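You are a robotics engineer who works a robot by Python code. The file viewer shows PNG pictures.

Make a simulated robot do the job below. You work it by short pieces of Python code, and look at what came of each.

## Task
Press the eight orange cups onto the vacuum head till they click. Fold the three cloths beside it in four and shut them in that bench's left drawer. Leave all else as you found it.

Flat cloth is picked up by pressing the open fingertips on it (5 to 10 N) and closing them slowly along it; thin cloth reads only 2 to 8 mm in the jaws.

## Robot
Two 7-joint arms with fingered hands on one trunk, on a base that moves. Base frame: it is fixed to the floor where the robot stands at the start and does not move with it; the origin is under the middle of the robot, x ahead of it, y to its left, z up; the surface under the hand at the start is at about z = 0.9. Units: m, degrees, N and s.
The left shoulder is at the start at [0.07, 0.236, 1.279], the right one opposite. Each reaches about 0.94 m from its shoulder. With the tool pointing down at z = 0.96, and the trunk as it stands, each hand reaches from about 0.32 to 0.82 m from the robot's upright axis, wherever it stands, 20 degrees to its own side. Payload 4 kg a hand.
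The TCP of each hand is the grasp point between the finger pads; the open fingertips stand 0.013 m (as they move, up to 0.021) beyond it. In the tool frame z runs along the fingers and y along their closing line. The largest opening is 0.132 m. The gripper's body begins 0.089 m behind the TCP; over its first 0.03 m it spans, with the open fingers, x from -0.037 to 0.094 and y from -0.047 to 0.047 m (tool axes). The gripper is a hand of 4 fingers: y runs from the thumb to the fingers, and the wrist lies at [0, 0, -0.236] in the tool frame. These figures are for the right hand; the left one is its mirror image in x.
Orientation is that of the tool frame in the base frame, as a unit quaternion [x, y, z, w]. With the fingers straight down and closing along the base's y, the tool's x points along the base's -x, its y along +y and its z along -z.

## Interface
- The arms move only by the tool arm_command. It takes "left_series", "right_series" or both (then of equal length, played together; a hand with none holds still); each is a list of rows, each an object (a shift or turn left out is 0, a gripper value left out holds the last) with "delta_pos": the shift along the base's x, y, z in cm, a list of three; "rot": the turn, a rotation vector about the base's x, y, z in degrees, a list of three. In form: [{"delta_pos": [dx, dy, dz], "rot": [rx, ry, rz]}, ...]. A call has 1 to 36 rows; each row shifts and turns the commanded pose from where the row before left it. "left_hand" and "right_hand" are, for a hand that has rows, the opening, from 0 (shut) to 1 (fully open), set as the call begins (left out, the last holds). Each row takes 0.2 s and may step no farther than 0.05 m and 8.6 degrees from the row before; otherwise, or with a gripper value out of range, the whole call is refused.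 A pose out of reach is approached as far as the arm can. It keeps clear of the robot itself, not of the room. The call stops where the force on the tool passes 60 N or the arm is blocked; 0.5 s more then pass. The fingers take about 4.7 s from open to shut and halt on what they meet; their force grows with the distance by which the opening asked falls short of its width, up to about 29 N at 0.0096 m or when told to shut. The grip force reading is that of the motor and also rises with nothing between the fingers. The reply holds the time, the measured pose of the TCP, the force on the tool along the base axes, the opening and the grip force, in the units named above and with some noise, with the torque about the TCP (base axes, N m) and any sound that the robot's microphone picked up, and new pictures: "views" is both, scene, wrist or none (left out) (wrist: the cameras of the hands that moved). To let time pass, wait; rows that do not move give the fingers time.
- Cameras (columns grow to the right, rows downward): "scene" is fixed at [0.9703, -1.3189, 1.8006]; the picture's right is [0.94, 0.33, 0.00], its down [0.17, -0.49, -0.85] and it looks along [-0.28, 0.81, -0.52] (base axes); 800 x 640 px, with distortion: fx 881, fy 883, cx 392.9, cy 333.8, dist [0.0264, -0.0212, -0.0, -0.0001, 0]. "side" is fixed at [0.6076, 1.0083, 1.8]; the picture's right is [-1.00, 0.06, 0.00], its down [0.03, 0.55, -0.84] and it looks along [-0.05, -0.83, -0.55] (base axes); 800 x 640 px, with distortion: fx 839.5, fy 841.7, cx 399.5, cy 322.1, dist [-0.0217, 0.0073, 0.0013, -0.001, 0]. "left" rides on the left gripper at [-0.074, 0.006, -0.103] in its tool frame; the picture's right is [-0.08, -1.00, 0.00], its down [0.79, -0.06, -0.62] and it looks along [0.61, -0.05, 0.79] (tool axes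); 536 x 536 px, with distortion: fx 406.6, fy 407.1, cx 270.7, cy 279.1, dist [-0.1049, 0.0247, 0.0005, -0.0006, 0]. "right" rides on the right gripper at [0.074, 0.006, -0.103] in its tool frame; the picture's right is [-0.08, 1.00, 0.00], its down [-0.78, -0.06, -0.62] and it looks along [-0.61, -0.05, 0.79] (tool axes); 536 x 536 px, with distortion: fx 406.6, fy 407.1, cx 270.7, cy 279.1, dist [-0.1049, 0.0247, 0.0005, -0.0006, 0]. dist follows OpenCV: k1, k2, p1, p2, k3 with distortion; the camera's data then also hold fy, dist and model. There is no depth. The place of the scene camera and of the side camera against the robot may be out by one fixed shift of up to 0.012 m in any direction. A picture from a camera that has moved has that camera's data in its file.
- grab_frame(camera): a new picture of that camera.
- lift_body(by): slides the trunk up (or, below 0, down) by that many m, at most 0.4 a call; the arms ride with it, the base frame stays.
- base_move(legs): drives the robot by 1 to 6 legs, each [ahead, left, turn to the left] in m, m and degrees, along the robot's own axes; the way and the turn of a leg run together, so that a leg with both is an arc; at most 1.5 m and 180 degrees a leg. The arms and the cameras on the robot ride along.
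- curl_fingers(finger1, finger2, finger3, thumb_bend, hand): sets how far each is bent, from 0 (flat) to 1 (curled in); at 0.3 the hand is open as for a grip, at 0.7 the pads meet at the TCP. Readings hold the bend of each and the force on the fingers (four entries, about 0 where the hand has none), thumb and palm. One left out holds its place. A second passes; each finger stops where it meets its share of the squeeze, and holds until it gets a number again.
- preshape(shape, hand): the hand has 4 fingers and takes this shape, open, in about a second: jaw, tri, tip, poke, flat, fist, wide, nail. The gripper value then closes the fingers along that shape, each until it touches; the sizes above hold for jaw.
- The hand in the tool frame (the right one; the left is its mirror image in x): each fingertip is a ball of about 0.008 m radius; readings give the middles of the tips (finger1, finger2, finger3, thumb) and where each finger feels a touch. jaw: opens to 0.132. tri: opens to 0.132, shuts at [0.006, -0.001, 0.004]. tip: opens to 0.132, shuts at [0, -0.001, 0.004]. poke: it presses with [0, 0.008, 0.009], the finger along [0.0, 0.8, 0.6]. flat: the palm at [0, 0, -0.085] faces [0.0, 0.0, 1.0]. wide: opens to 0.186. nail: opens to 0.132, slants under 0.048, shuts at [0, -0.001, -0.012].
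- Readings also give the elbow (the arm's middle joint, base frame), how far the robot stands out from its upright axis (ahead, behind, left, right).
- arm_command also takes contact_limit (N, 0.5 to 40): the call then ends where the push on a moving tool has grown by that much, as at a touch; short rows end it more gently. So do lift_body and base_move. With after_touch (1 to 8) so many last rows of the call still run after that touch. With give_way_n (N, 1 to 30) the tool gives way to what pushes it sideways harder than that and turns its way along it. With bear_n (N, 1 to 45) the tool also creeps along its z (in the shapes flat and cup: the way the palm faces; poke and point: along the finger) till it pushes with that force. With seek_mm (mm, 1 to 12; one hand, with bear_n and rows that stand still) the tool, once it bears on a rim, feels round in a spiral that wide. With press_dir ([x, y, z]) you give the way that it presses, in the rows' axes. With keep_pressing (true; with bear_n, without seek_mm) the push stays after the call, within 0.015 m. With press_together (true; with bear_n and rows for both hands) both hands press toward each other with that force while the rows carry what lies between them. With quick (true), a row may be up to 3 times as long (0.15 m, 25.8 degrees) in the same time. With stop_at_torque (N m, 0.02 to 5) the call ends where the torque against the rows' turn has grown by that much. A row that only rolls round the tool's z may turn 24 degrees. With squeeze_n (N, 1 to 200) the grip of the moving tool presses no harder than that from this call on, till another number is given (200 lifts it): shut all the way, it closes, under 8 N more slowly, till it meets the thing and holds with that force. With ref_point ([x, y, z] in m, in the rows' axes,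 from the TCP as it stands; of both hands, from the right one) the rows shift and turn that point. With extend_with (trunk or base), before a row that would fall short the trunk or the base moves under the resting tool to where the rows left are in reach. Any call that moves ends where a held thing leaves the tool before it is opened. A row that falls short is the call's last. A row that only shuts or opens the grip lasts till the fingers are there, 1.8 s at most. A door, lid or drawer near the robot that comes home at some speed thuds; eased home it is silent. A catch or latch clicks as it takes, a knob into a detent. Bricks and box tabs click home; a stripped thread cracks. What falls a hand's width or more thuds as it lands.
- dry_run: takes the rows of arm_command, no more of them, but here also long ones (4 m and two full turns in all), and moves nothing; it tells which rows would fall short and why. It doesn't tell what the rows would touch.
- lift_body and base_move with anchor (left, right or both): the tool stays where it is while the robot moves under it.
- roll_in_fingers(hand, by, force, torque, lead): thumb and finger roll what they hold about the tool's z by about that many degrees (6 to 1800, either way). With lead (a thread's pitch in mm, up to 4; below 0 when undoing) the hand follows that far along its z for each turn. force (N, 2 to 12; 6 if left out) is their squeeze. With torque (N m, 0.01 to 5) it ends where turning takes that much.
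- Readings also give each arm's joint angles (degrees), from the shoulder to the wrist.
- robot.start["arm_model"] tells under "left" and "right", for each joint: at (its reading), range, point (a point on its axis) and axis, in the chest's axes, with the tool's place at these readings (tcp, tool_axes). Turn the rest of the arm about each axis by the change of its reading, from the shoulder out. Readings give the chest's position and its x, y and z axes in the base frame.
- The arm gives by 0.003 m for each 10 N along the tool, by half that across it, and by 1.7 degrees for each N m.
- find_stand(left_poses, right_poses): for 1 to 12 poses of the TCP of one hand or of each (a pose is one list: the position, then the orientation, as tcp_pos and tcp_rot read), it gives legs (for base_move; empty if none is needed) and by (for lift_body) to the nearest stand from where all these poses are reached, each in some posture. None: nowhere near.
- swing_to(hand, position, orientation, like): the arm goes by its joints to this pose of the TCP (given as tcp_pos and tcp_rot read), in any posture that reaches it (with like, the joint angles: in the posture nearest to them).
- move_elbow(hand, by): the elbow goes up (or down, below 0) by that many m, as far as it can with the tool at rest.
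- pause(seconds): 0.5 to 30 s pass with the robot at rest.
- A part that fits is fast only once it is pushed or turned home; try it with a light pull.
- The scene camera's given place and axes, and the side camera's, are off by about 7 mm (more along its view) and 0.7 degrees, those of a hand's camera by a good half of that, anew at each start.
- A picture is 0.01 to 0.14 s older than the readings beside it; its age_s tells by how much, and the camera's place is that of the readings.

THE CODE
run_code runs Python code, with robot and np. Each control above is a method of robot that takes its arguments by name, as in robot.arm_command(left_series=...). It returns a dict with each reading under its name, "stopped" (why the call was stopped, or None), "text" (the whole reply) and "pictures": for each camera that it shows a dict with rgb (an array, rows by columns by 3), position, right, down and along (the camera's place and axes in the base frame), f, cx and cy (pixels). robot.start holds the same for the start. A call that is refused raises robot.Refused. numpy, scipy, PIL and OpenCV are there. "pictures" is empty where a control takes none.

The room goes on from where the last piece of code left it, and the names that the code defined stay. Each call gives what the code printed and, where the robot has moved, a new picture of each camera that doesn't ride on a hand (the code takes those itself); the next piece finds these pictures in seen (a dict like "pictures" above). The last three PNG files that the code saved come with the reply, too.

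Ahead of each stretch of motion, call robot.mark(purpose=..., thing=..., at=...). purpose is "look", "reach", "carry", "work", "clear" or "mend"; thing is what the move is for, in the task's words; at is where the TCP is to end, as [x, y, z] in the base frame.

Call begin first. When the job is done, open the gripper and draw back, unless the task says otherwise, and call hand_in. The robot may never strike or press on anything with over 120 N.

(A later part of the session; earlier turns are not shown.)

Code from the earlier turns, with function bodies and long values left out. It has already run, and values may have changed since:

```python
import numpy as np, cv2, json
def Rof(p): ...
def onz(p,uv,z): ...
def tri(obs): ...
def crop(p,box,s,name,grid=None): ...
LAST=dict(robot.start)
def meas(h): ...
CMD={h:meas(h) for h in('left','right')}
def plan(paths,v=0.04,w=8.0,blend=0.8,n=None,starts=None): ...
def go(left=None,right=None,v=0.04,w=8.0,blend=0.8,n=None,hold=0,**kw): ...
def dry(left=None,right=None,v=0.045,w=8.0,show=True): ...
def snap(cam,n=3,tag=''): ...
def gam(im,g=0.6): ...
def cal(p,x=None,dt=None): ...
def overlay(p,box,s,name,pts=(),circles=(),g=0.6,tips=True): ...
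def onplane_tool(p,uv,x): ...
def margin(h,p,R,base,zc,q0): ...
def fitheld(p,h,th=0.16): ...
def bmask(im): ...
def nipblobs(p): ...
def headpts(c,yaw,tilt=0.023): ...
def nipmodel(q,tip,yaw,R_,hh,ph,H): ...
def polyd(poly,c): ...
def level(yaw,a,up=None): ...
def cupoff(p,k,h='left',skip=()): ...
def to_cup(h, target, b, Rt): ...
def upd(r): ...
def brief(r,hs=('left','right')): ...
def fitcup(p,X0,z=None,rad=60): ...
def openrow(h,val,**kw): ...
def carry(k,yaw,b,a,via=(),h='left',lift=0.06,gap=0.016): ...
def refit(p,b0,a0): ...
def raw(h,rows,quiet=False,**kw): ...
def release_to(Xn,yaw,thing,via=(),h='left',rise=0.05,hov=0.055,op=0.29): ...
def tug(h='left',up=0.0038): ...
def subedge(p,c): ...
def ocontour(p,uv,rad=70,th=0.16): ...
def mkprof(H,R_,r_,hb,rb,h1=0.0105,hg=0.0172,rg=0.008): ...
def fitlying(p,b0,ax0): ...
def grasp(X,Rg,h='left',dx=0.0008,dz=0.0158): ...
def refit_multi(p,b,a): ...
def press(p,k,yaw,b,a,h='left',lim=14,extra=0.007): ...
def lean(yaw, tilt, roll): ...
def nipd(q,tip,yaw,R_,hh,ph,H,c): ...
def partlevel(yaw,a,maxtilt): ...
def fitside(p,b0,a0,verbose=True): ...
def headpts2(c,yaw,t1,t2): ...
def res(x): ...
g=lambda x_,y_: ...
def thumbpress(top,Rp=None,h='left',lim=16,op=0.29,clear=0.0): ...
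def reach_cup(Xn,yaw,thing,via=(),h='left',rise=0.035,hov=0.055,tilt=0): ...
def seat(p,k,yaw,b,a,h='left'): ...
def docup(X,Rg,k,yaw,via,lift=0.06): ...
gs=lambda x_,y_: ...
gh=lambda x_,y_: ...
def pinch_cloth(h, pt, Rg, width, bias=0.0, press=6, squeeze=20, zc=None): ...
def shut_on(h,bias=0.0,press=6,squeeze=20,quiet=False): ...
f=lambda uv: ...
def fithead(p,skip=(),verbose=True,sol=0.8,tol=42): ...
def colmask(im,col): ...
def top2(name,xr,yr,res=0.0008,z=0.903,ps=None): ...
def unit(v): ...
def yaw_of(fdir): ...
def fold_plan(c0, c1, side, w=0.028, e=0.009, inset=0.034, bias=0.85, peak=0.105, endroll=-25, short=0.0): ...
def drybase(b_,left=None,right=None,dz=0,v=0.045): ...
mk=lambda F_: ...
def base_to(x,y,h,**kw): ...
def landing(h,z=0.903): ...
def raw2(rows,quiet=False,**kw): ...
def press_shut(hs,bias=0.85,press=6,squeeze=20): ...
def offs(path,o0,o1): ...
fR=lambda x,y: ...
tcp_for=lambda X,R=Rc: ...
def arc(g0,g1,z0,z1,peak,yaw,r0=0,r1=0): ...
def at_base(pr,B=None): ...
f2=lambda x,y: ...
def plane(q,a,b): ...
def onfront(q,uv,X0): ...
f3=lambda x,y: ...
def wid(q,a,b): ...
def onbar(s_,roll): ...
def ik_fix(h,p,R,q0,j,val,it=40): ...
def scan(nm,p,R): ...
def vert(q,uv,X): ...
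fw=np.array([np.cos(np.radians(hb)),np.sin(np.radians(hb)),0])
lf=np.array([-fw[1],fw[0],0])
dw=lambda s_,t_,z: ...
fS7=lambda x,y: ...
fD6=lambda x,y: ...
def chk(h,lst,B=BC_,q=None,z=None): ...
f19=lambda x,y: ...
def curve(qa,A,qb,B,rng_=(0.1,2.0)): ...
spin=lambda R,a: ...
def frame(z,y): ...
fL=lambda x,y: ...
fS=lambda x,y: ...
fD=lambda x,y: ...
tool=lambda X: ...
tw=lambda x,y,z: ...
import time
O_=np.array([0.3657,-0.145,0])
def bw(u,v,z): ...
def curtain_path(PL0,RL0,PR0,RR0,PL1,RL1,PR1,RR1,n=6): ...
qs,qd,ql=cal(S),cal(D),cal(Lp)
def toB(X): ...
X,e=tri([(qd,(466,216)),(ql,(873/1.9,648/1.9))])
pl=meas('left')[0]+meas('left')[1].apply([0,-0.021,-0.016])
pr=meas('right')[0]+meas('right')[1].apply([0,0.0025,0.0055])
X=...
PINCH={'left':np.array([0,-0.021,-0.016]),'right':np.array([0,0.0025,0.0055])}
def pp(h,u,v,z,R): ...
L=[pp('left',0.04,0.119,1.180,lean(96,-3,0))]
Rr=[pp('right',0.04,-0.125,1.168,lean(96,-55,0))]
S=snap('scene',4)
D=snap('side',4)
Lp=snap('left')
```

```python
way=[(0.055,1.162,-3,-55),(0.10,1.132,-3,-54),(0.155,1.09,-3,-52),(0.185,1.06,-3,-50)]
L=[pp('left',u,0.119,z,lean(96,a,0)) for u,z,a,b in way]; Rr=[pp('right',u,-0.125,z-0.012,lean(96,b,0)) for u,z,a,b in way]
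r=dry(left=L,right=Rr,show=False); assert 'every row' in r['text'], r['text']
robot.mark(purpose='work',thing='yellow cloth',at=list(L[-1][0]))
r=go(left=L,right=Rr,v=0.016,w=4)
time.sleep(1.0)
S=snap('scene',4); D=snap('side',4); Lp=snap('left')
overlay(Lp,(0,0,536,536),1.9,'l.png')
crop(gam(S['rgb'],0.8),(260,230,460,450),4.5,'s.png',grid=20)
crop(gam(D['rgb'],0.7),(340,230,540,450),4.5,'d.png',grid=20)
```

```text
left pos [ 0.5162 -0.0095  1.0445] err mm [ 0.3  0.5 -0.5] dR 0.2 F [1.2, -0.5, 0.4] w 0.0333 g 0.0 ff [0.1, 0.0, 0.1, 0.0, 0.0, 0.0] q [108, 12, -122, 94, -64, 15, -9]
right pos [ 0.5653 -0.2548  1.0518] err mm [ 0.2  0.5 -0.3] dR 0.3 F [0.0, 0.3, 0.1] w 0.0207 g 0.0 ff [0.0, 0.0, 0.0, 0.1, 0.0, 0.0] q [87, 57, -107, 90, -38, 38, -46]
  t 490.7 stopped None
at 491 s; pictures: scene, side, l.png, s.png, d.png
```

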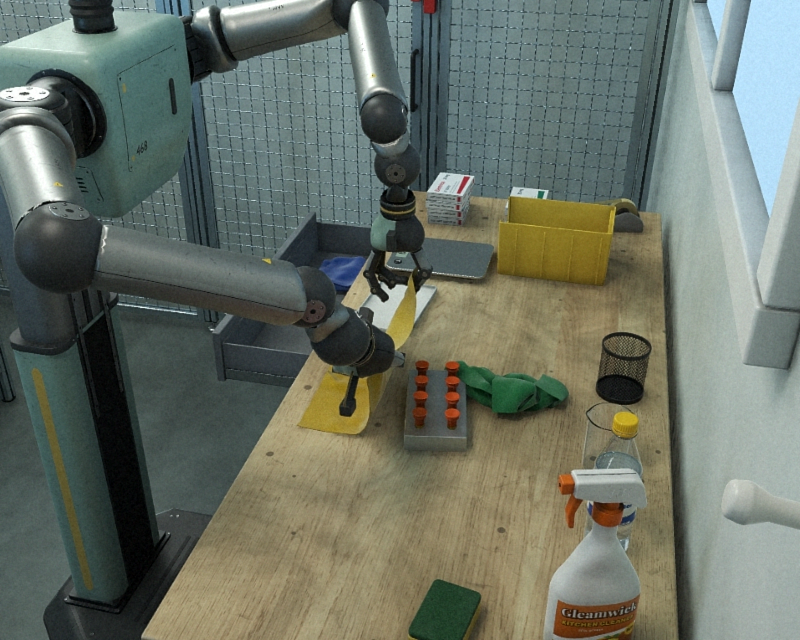

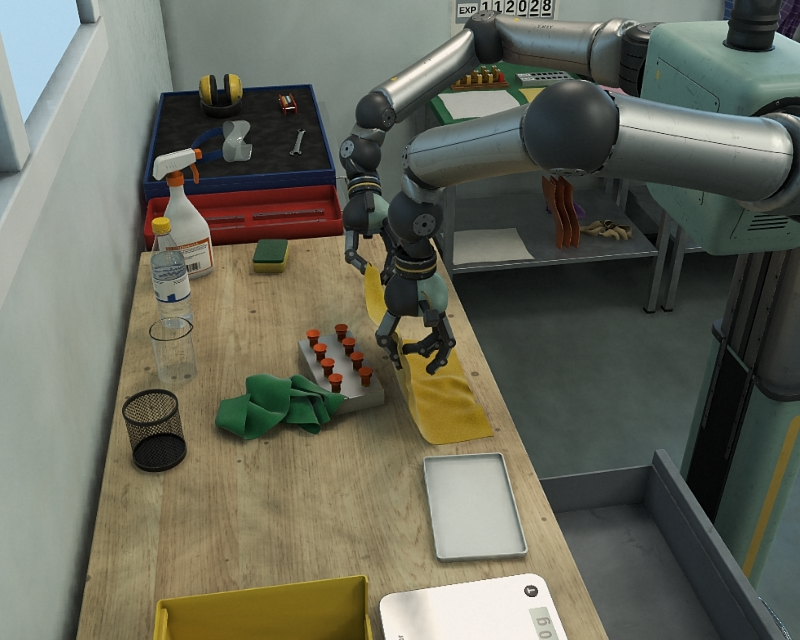

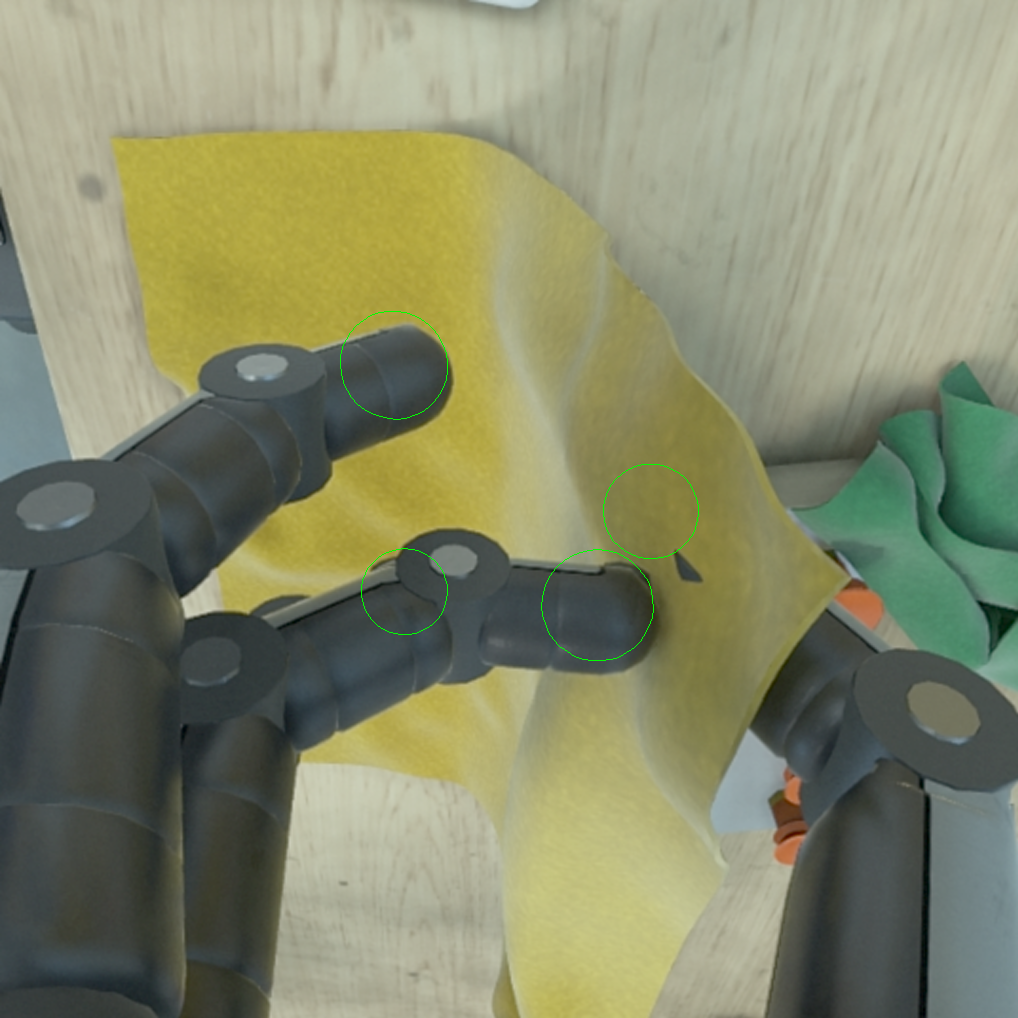

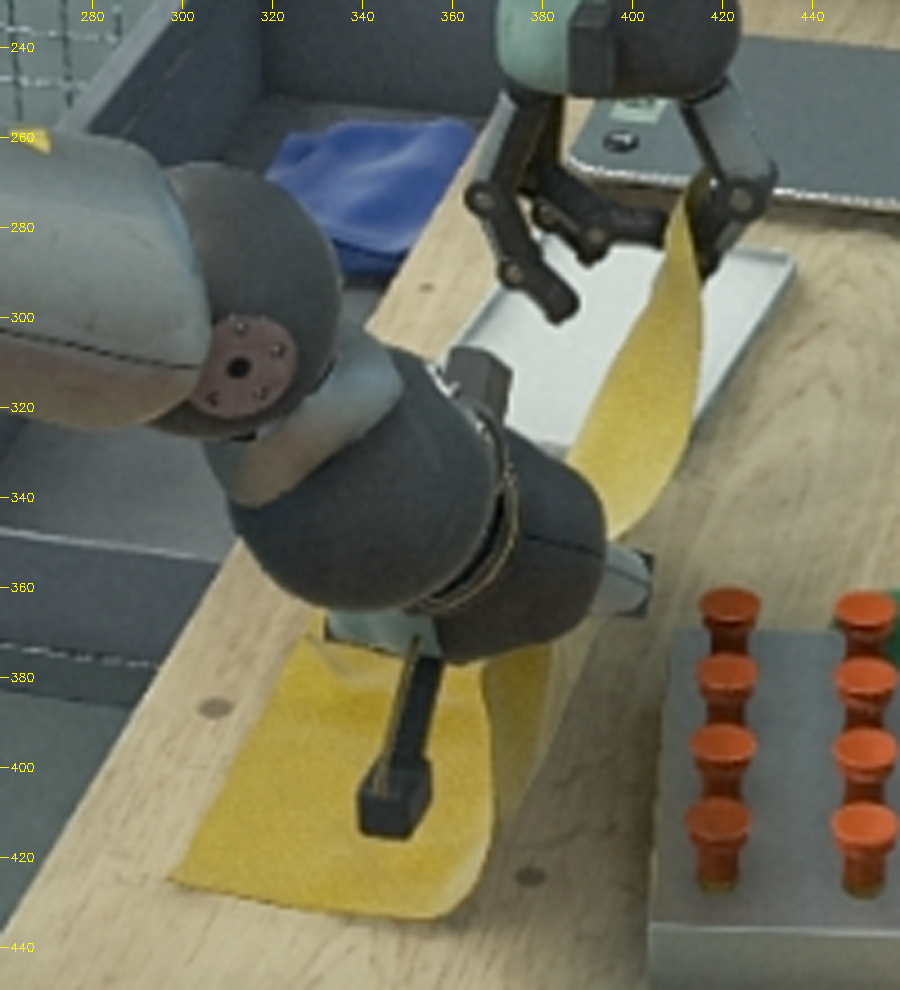

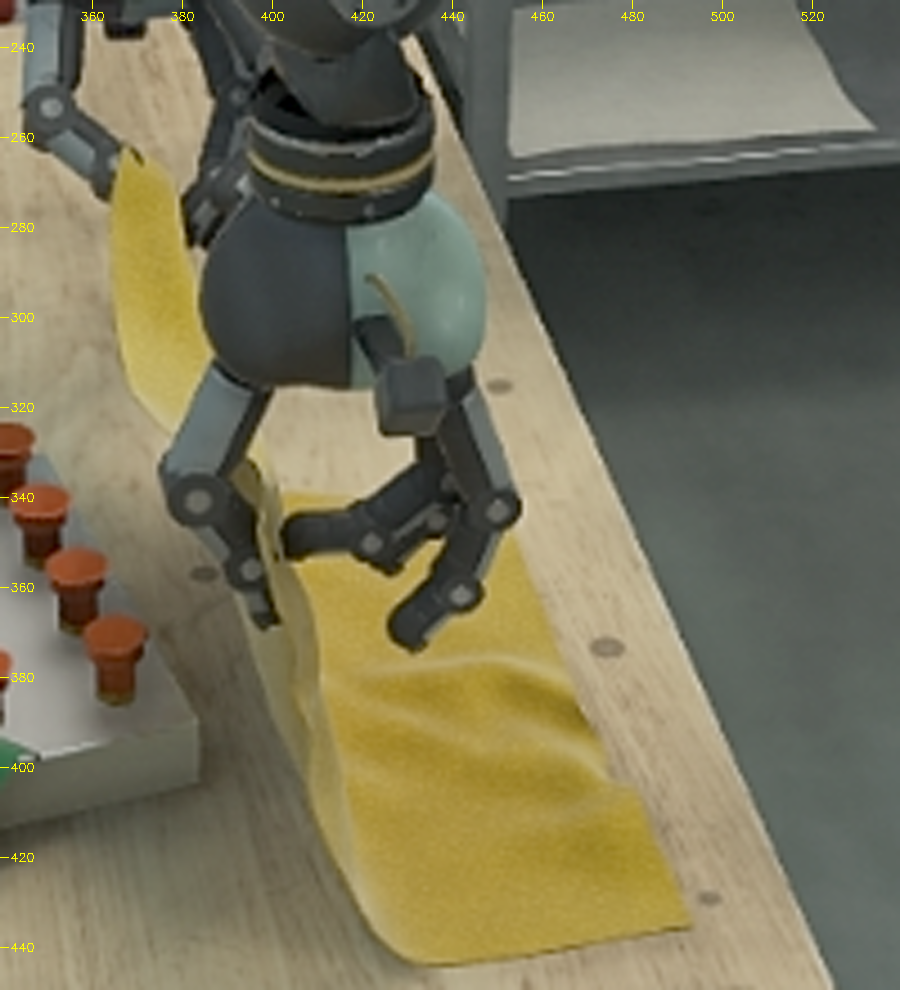

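```python
qs,qd,ql=cal(S),cal(D),cal(Lp)
print('D',toB(onz(ql,np.array([113,138])/1.9,0.902)),toB(onz(qd,(493,435.5),0.902)))
print('C',toB(onz(qs,(297,425.3),0.902)))
print('left edge',toB(onz(ql,np.array([430,132])/1.9,0.902)),toB(onz(qd,(435,444),0.902)))
print('right edge',toB(onz(qs,(350,433),0.902)),toB(onz(ql,np.array([330,763])/1.9,0.902)),toB(onz(qd,(410,339),0.902)))
print('near edge',toB(onz(qd,(456,350),0.902)),toB(onz(qd,(482,405),0.902)),toB(onz(qs,(325,377),0.902)))
Rp=snap('right'); overlay(Rp,(0,0,536,536),1.9,'r.png')
X,e=tri([(qs,(417,266)),(ql,(850/1.9,580/1.9))]); print('A',X.round(3),e,toB(X), meas('left')[1].inv().apply(X-meas('left')[0]).round(3))
```

```text
D [0.042 0.152 0.902] [0.04  0.15  0.902]
C [ 0.048 -0.129  0.902]
left edge [0.138 0.158 0.902] [0.136 0.154 0.902]
right edge [ 0.14  -0.128  0.902] [ 0.089 -0.132  0.902] [ 0.122 -0.141  0.902]
near edge [ 0.045 -0.091  0.902] [0.038 0.072 0.902] [0.05  0.019 0.902]
A [0.546 0.014 1.085] [0.004, 0.004] [0.196 0.14  1.085] [-0.023 -0.032 -0.039]
at 491 s; pictures: r.png
```

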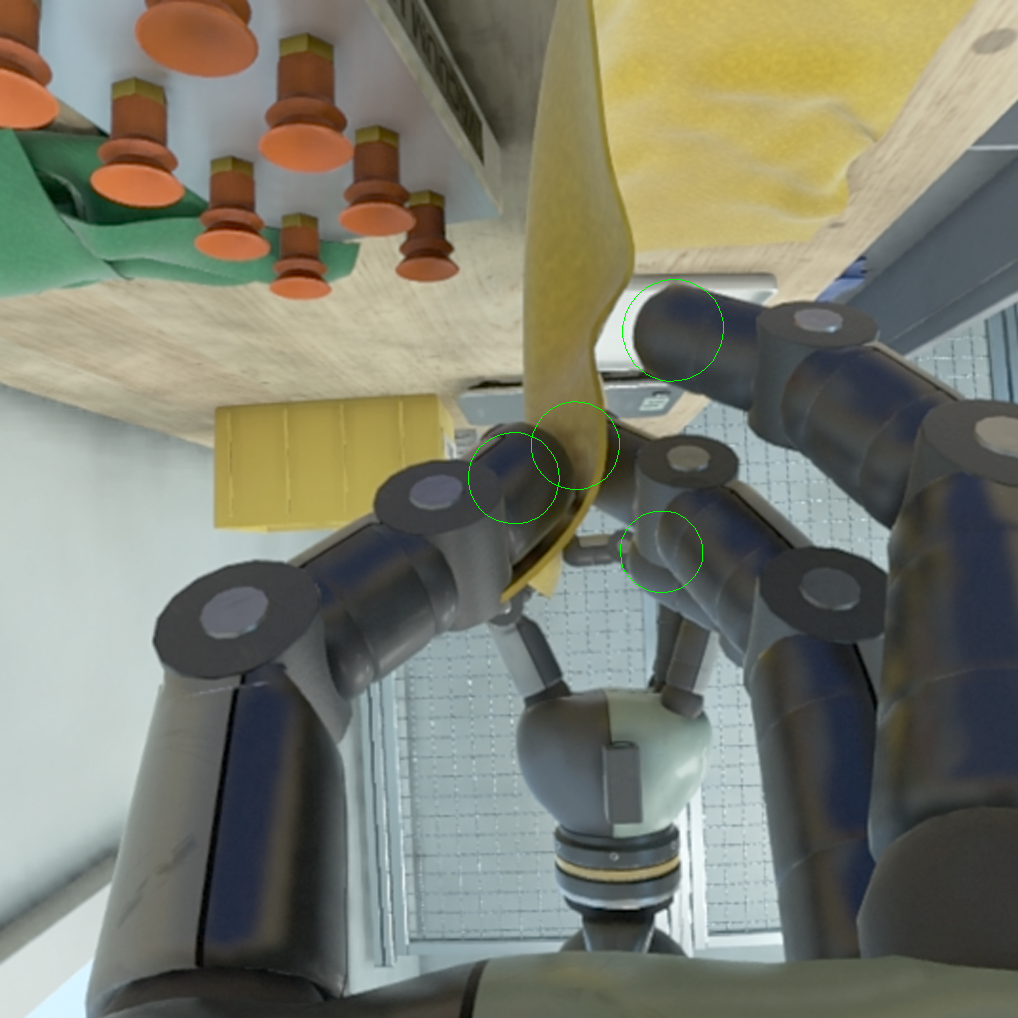

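```python
wayL=[(0.172,0.121,1.03,-3,-2),(0.145,0.124,1.0,-3,-6),(0.12,0.127,0.968,-3,-10),(0.108,0.128,0.946,-3,-12)]
wayR=[(0.172,-0.123,1.018,-47,-2),(0.145,-0.120,0.988,-43,-6),(0.12,-0.118,0.956,-39,-10),(0.108,-0.117,0.936,-36,-12)]
L=[pp('left',u,v,z,lean(96,a,b)) for u,v,z,a,b in wayL]; Rr=[pp('right',u,v,z,lean(96,a,b)) for u,v,z,a,b in wayR]
r=dry(left=L,right=Rr,show=True); assert 'every row' in r['text'], r['text']
robot.mark(purpose='work',thing='yellow cloth',at=list(L[-1][0]))
r=go(left=L,right=Rr,v=0.014,w=4)
time.sleep(1.0)
S=snap('scene',4); D=snap('side',4); Lp=snap('left'); Rp=snap('right')
a=overlay(Lp,(0,0,536,536),1.9,'l.png'); b=overlay(Rp,(0,0,536,536),1.9,'r.png')
crop(gam(D['rgb'],0.7),(340,270,540,470),4.5,'d.png',grid=20)
```

```text
DRY: every row is in reach
left fingertips at the last pose, as now bent (base frame): [[0.422, 0.013, 0.919], [0.451, -0.008, 0.949], [0.427, -0.032, 0.916], [0.466, -0.005, 0.927]]
right fingertips at the last pose, as now bent (base frame): [[0.47, -0.271, 0.919], [0.48, -0.249, 0.932], [0.46, -0.235, 0.945], [0.491, -0.253, 0.941]]
left pos [ 0.442  -0.0079  0.9257] err mm [0.8 0.4 0.3] dR 0.4 F [1.4, -0.2, 0.6] w 0.0333 g 0.1 ff [0.1, 0.1, 0.0, 0.0, 0.0, 0.0] q [97, 11, -129, 110, -56, -17, 6]
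right pos [ 0.487  -0.2537  0.9408] err mm [0.  0.4 0.1] dR 0.3 F [0.7, 0.0, 0.0] w 0.0204 g 0.1 ff [0.0, 0.0, 0.1, 0.1, 0.1, 0.0] q [79, 62, -114, 109, -27, 5, -54]
  t 493.6 stopped None
at 494 s; pictures: scene, side, l.png, r.png, d.png
```

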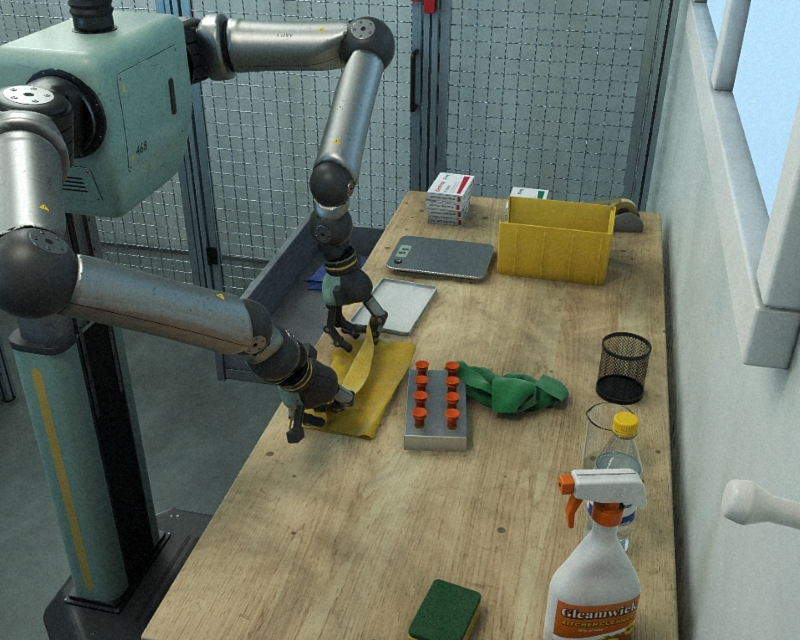

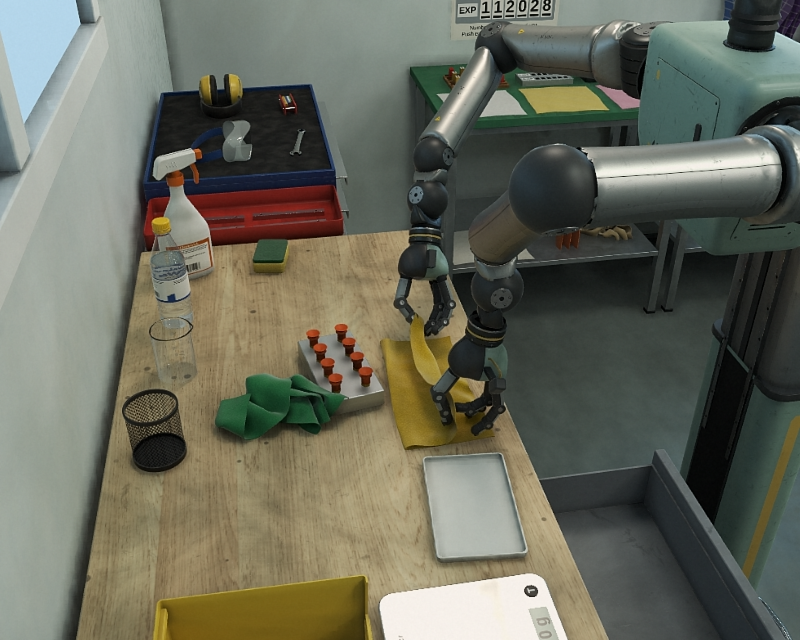

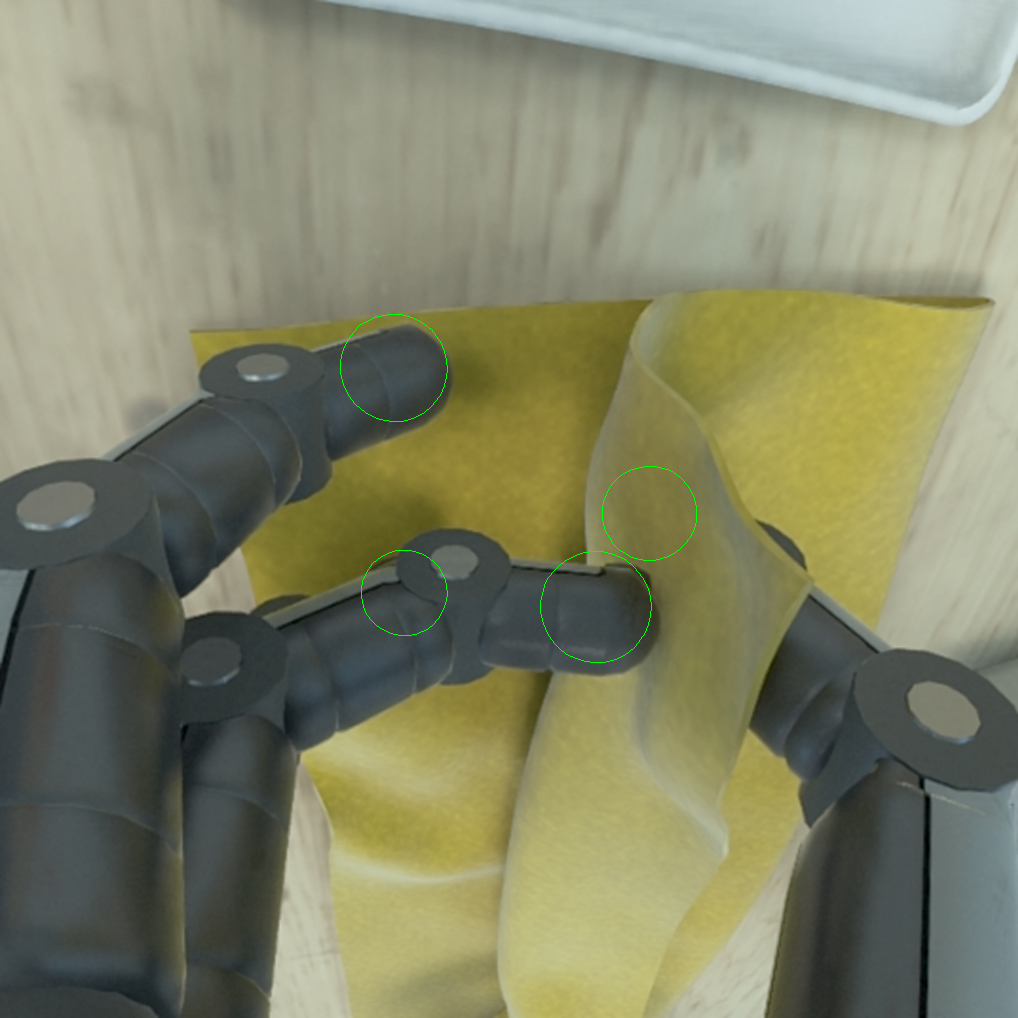

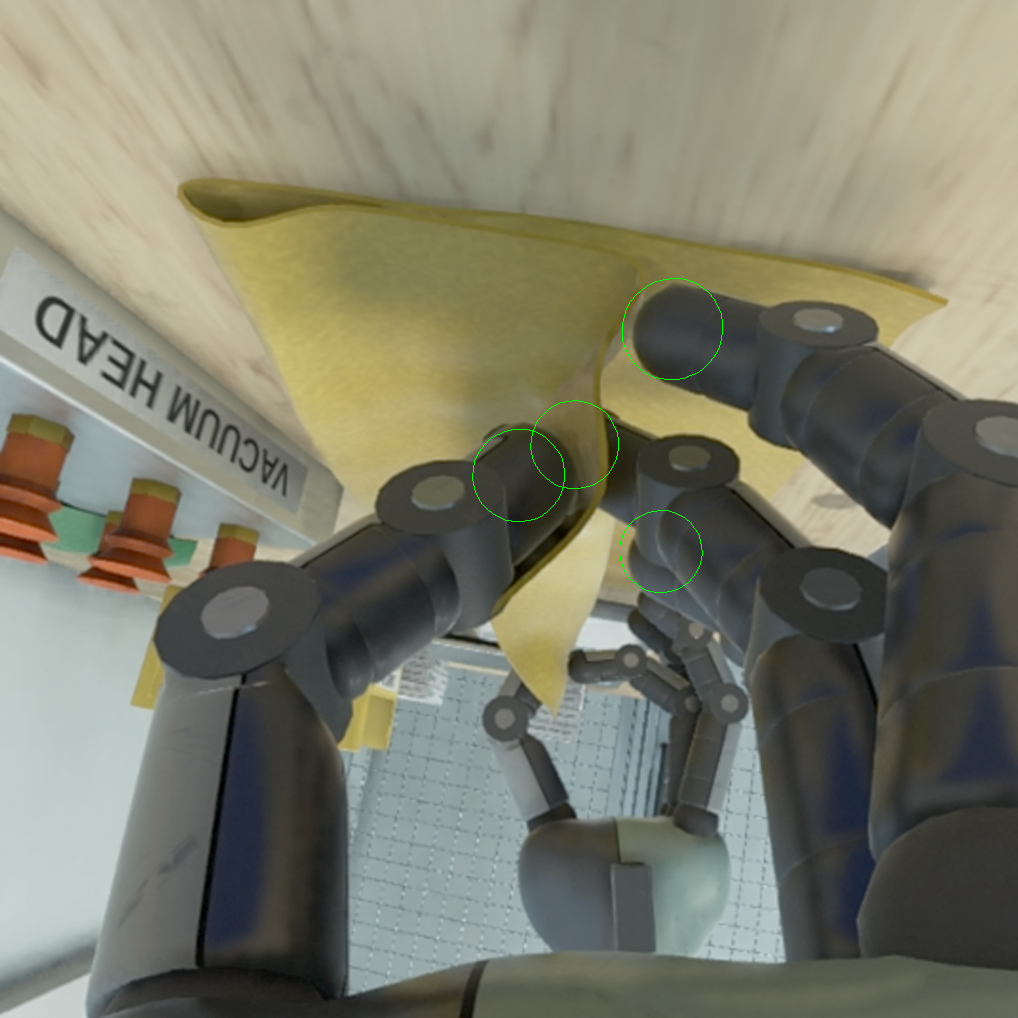

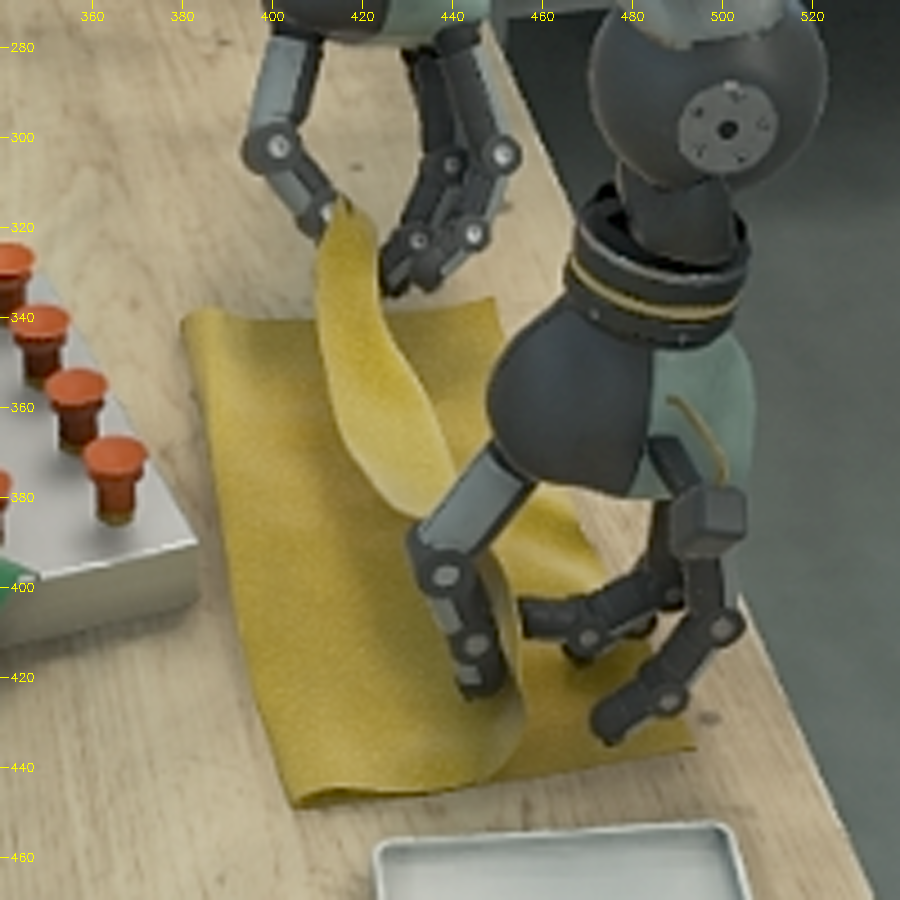

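```python
qs,qd,ql,qr=cal(S),cal(D),cal(Lp),cal(Rp)
a=onz(ql,np.array([190,330])/1.9,0.902); b=onz(ql,np.array([994,302])/1.9,0.906); print('left',toB(a),toB(b),np.linalg.norm(a-b))
a=onz(qr,np.array([947,302])/1.9,0.902); b=onz(qr,np.array([179,192])/1.9,0.906); print('right',toB(a),toB(b),np.linalg.norm(a-b))
a=onz(qd,(494,435.7),0.902); b=onz(qd,(404,447.5),0.906); print('side L',toB(a),toB(b),np.linalg.norm(a-b))
a=onz(qd,(449,335.5),0.902); b=onz(qd,(379.5,340.5),0.906); print('side R',toB(a),toB(b),np.linalg.norm(a-b))
```

```text
left [0.041 0.153 0.902] [0.191 0.159 0.906] 0.15043352922029182
right [ 0.043 -0.131  0.902] [ 0.175 -0.143  0.906] 0.1329062686201649
side L [0.039 0.151 0.902] [0.187 0.158 0.906] 0.1484711119338265
side R [ 0.048 -0.139  0.902] [ 0.18  -0.14   0.906] 0.13279233005776073
at 494 s; pictures: none, as the robot has not moved
```

```python
wayR=[(0.14,-0.118,0.978,-40,-8),(0.178,-0.119,1.012,-44,-4),(0.198,-0.119,1.018,-45,-2),(0.194,-0.119,1.003,-44,-4),(0.166,-0.118,0.978,-41,-7),(0.136,-0.117,0.952,-38,-10),(0.117,-0.117,0.936,-36,-12)]
wayL=[(0.12,0.126,0.965,-3,-10),(0.142,0.122,0.988,-3,-8),(0.155,0.121,0.995,-3,-7),(0.15,0.122,0.99,-3,-8),(0.13,0.125,0.975,-3,-9),(0.11,0.127,0.958,-3,-11),(0.097,0.128,0.946,-3,-12)]
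L=[pp('left',u,v,z,lean(96,a,b)) for u,v,z,a,b in wayL]; Rr=[pp('right',u,v,z,lean(96,a,b)) for u,v,z,a,b in wayR]
ps=plan({'left':L,'right':Rr},0.016,4)
print([round(float(np.linalg.norm(a[0]+a[1].apply(PINCH['left'])-b[0]-b[1].apply(PINCH['right']))),3) for a,b in zip(ps['left'],ps['right'])])
r=dry(left=L,right=Rr,show=False); assert 'every row' in r['text'], r['text']
robot.mark(purpose='mend',thing='yellow cloth',at=list(Rr[-1][0]))
r=go(left=L,right=Rr,v=0.016,w=4)
time.sleep(1.0)
S=snap('scene',4); D=snap('side',4); Lp=snap('left'); Rp=snap('right')
a=overlay(Lp,(0,0,536,536),1.9,'l.png'); b=overlay(Rp,(0,0,536,536),1.9,'r.png')
crop(gam(D['rgb'],0.7),(340,270,540,470),4.5,'d.png',grid=20)
```

```text
[0.245, 0.245, 0.244, 0.243, 0.243, 0.243, 0.243, 0.245, 0.247, 0.247, 0.247, 0.247, 0.246, 0.246, 0.246, 0.246, 0.246]
left pos [ 0.4317 -0.0092  0.9267] err mm [ 0.1  0.5 -0.7] dR 0.3 F [1.3, 0.0, 0.4] w 0.0333 g 0.1 ff [0.0, 0.0, 0.0, 0.0, 0.1, 0.0] q [97, 11, -129, 111, -57, -18, 7]
right pos [ 0.496  -0.2531  0.9404] err mm [-0.   0.7  0.5] dR 0.4 F [0.8, 0.3, -0.3] w 0.0204 g 0.1 ff [0.0, 0.0, 0.1, 0.0, 0.1, 0.1] q [78, 61, -113, 108, -27, 6, -54]
  t 497.4 stopped None
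at 497 s; pictures: scene, side, l.png, r.png, d.png
```

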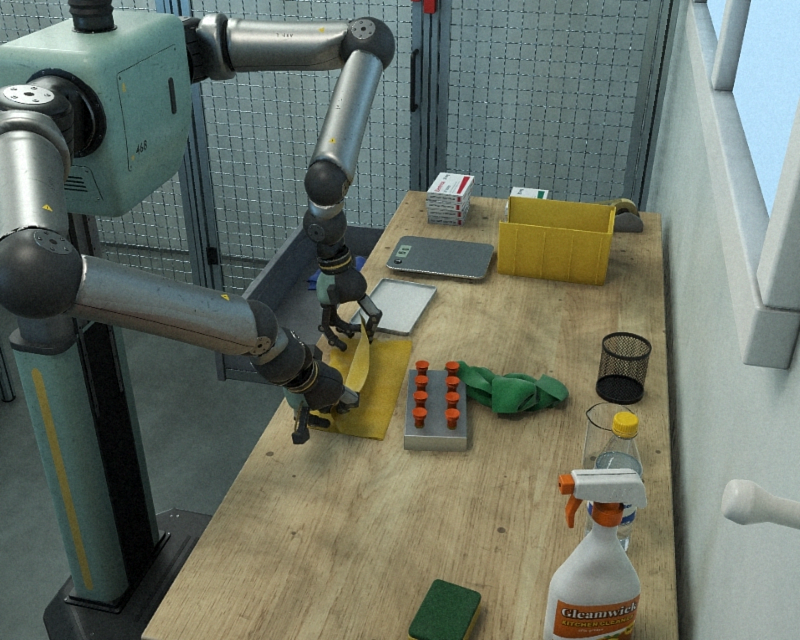

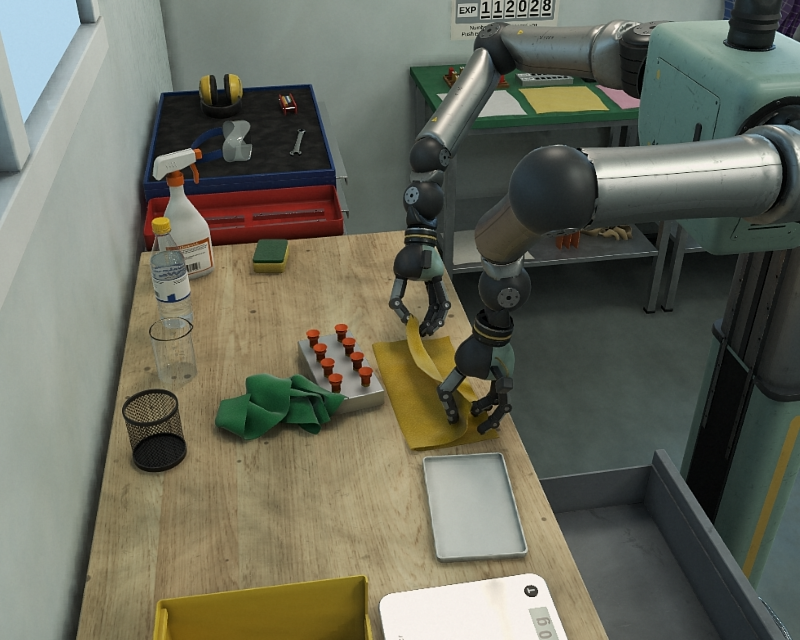

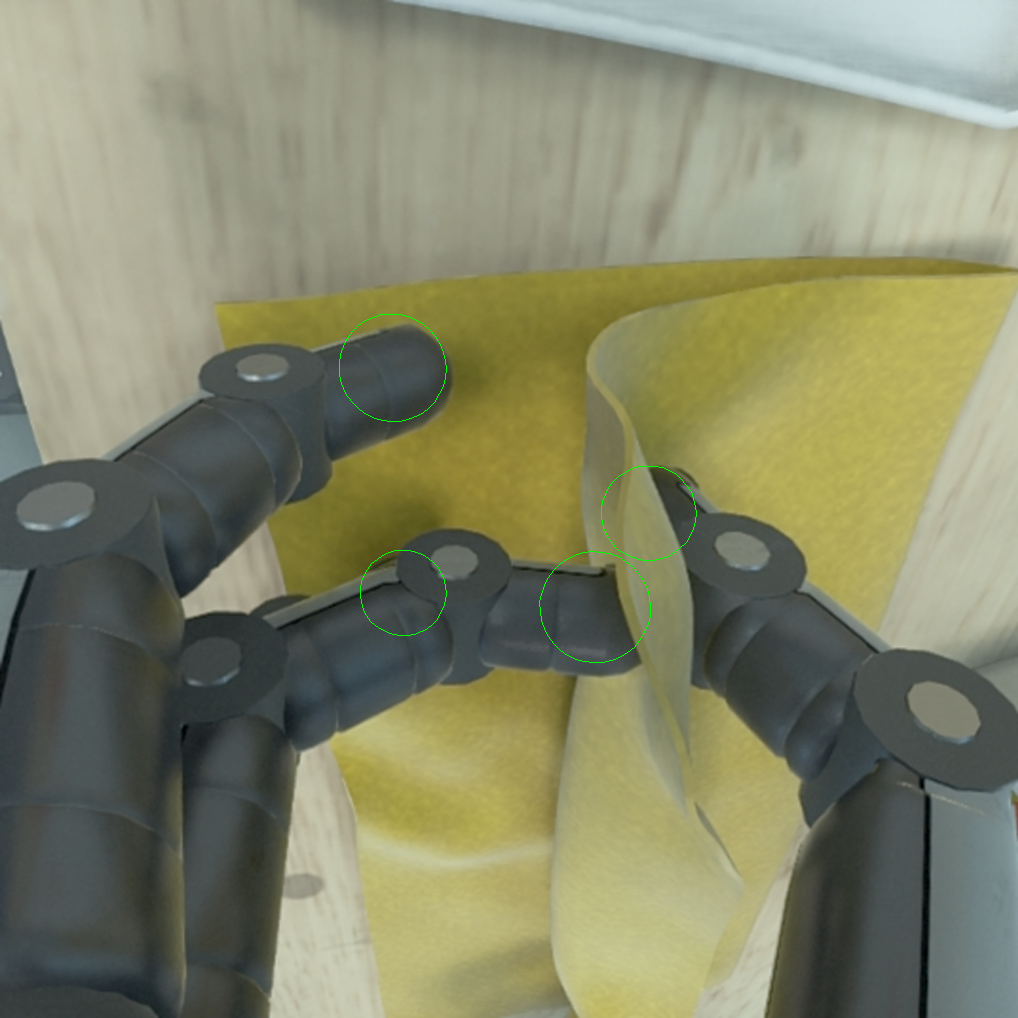

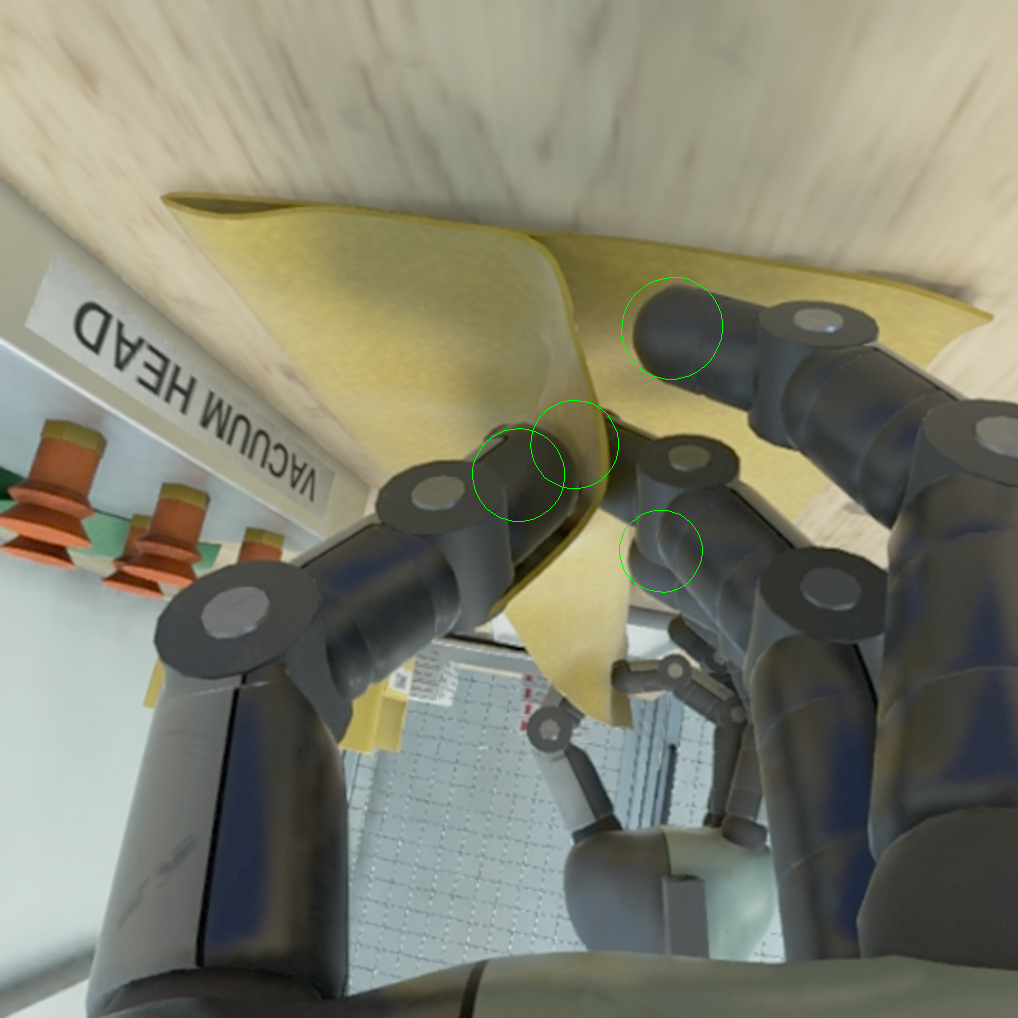

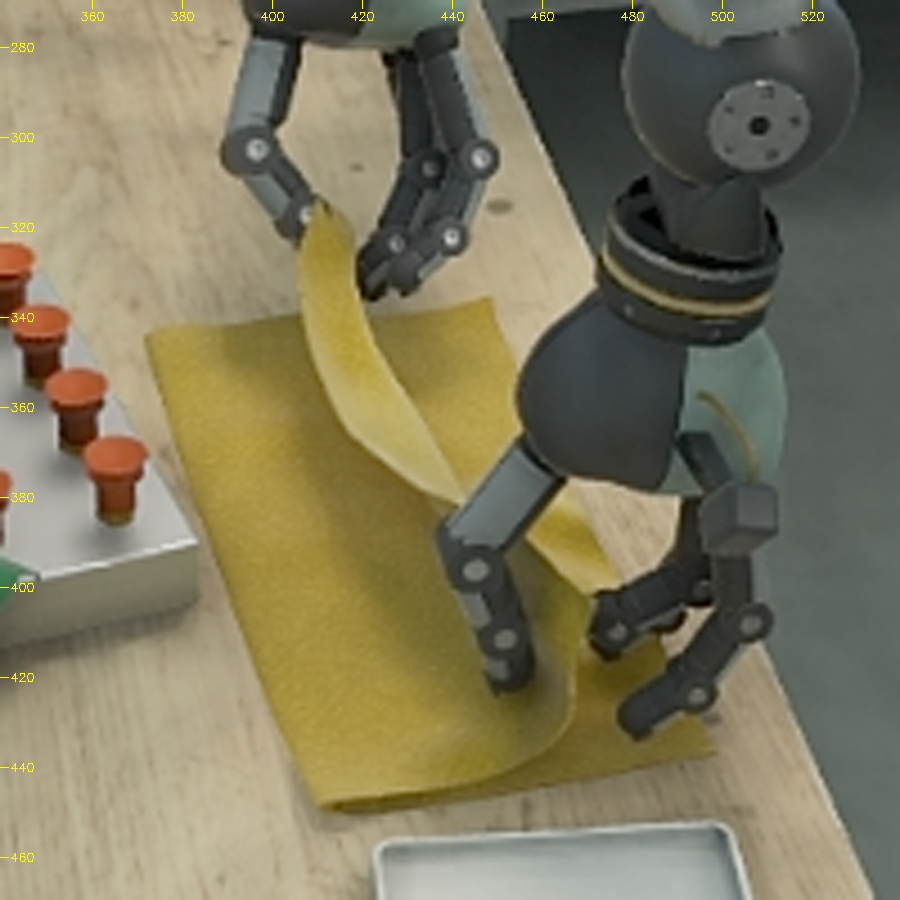

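```python
qs,qd,ql,qr=cal(S),cal(D),cal(Lp),cal(Rp)
a=onz(ql,np.array([215,303])/1.9,0.902); b=onz(ql,np.array([1020,272])/1.9,0.905); print('left',toB(a),toB(b),np.linalg.norm(a-b))
a=onz(qr,np.array([993,317])/1.9,0.902); b=onz(qr,np.array([162,198])/1.9,0.904); print('right',toB(a),toB(b),np.linalg.norm(a-b))
a=onz(qd,(498,436.7),0.902); b=onz(qd,(409.5,448),0.905); print('side L',toB(a),toB(b),np.linalg.norm(a-b))
a=onz(qd,(448.5,335.3),0.902); b=onz(qd,(371.5,343),0.904); print('side R',toB(a),toB(b),np.linalg.norm(a-b))
```

```text
left [0.035 0.157 0.902] [0.187 0.164 0.905] 0.15176461793634455
right [ 0.043 -0.13   0.902] [ 0.19  -0.139  0.904] 0.14755836909476253
side L [0.033 0.155 0.902] [0.179 0.159 0.905] 0.14555248629626116
side R [ 0.048 -0.14   0.902] [ 0.196 -0.138  0.904] 0.14747878310932278
at 497 s; pictures: none, as the robot has not moved
```

```python
robot.mark(purpose='clear',thing='yellow cloth',at=list(CMD['left'][0]))
L=[(CMD['left'][0]-0.008*fw+[0,0,-0.002],lean(96,-3,-2))]; Rr=[(CMD['right'][0]-0.018*fw+[0,0,-0.006],lean(96,-32,-2))]
r=go(left=L,right=Rr,v=0.004,w=2.2,left_hand=0.25,right_hand=0.25,hold=1)
print(LAST['left_fingertips'],LAST['right_fingertips'])
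time.sleep(0.7)
D=snap('side',3); Lp=snap('left'); Rp=snap('right')
a=overlay(Lp,(0,0,536,536),1.9,'l.png'); b=overlay(Rp,(0,0,536,536),1.9,'r.png')
crop(gam(D['rgb'],0.7),(340,270,540,470),4.5,'d.png',grid=20)
```

```text
left pos [ 0.4233 -0.01    0.9247] err mm [ 0.6  0.5 -0.7] dR 0.3 F [1.2, -0.4, 0.3] w 0.0339 g 0.0 ff [0.0, 0.0, 0.0, 0.0, 0.0, 0.1] q [94, 14, -124, 106, -60, -7, 0]
right pos [ 0.478  -0.2545  0.9344] err mm [0.1 0.2 0.5] dR 0.5 F [0.6, -0.2, -0.3] w 0.033 g 0.1 ff [0.0, 0.0, 0.0, 0.0, 0.0, 0.0] q [82, 57, -114, 106, -37, 8, -46]
  t 498.9 stopped None 
[[-0.0225, 0.0244, 0.0058], [0.0, 0.0246, 0.005], [0.0227, 0.0239, 0.0039], [0.0002, -0.0263, 0.0029]] [[0.0233, 0.0242, 0.0057], [0.0, 0.0254, 0.0047], [-0.0225, 0.0242, 0.005], [0.0002, -0.026, 0.0038]]
at 499 s; pictures: scene, side, l.png, r.png, d.png
```

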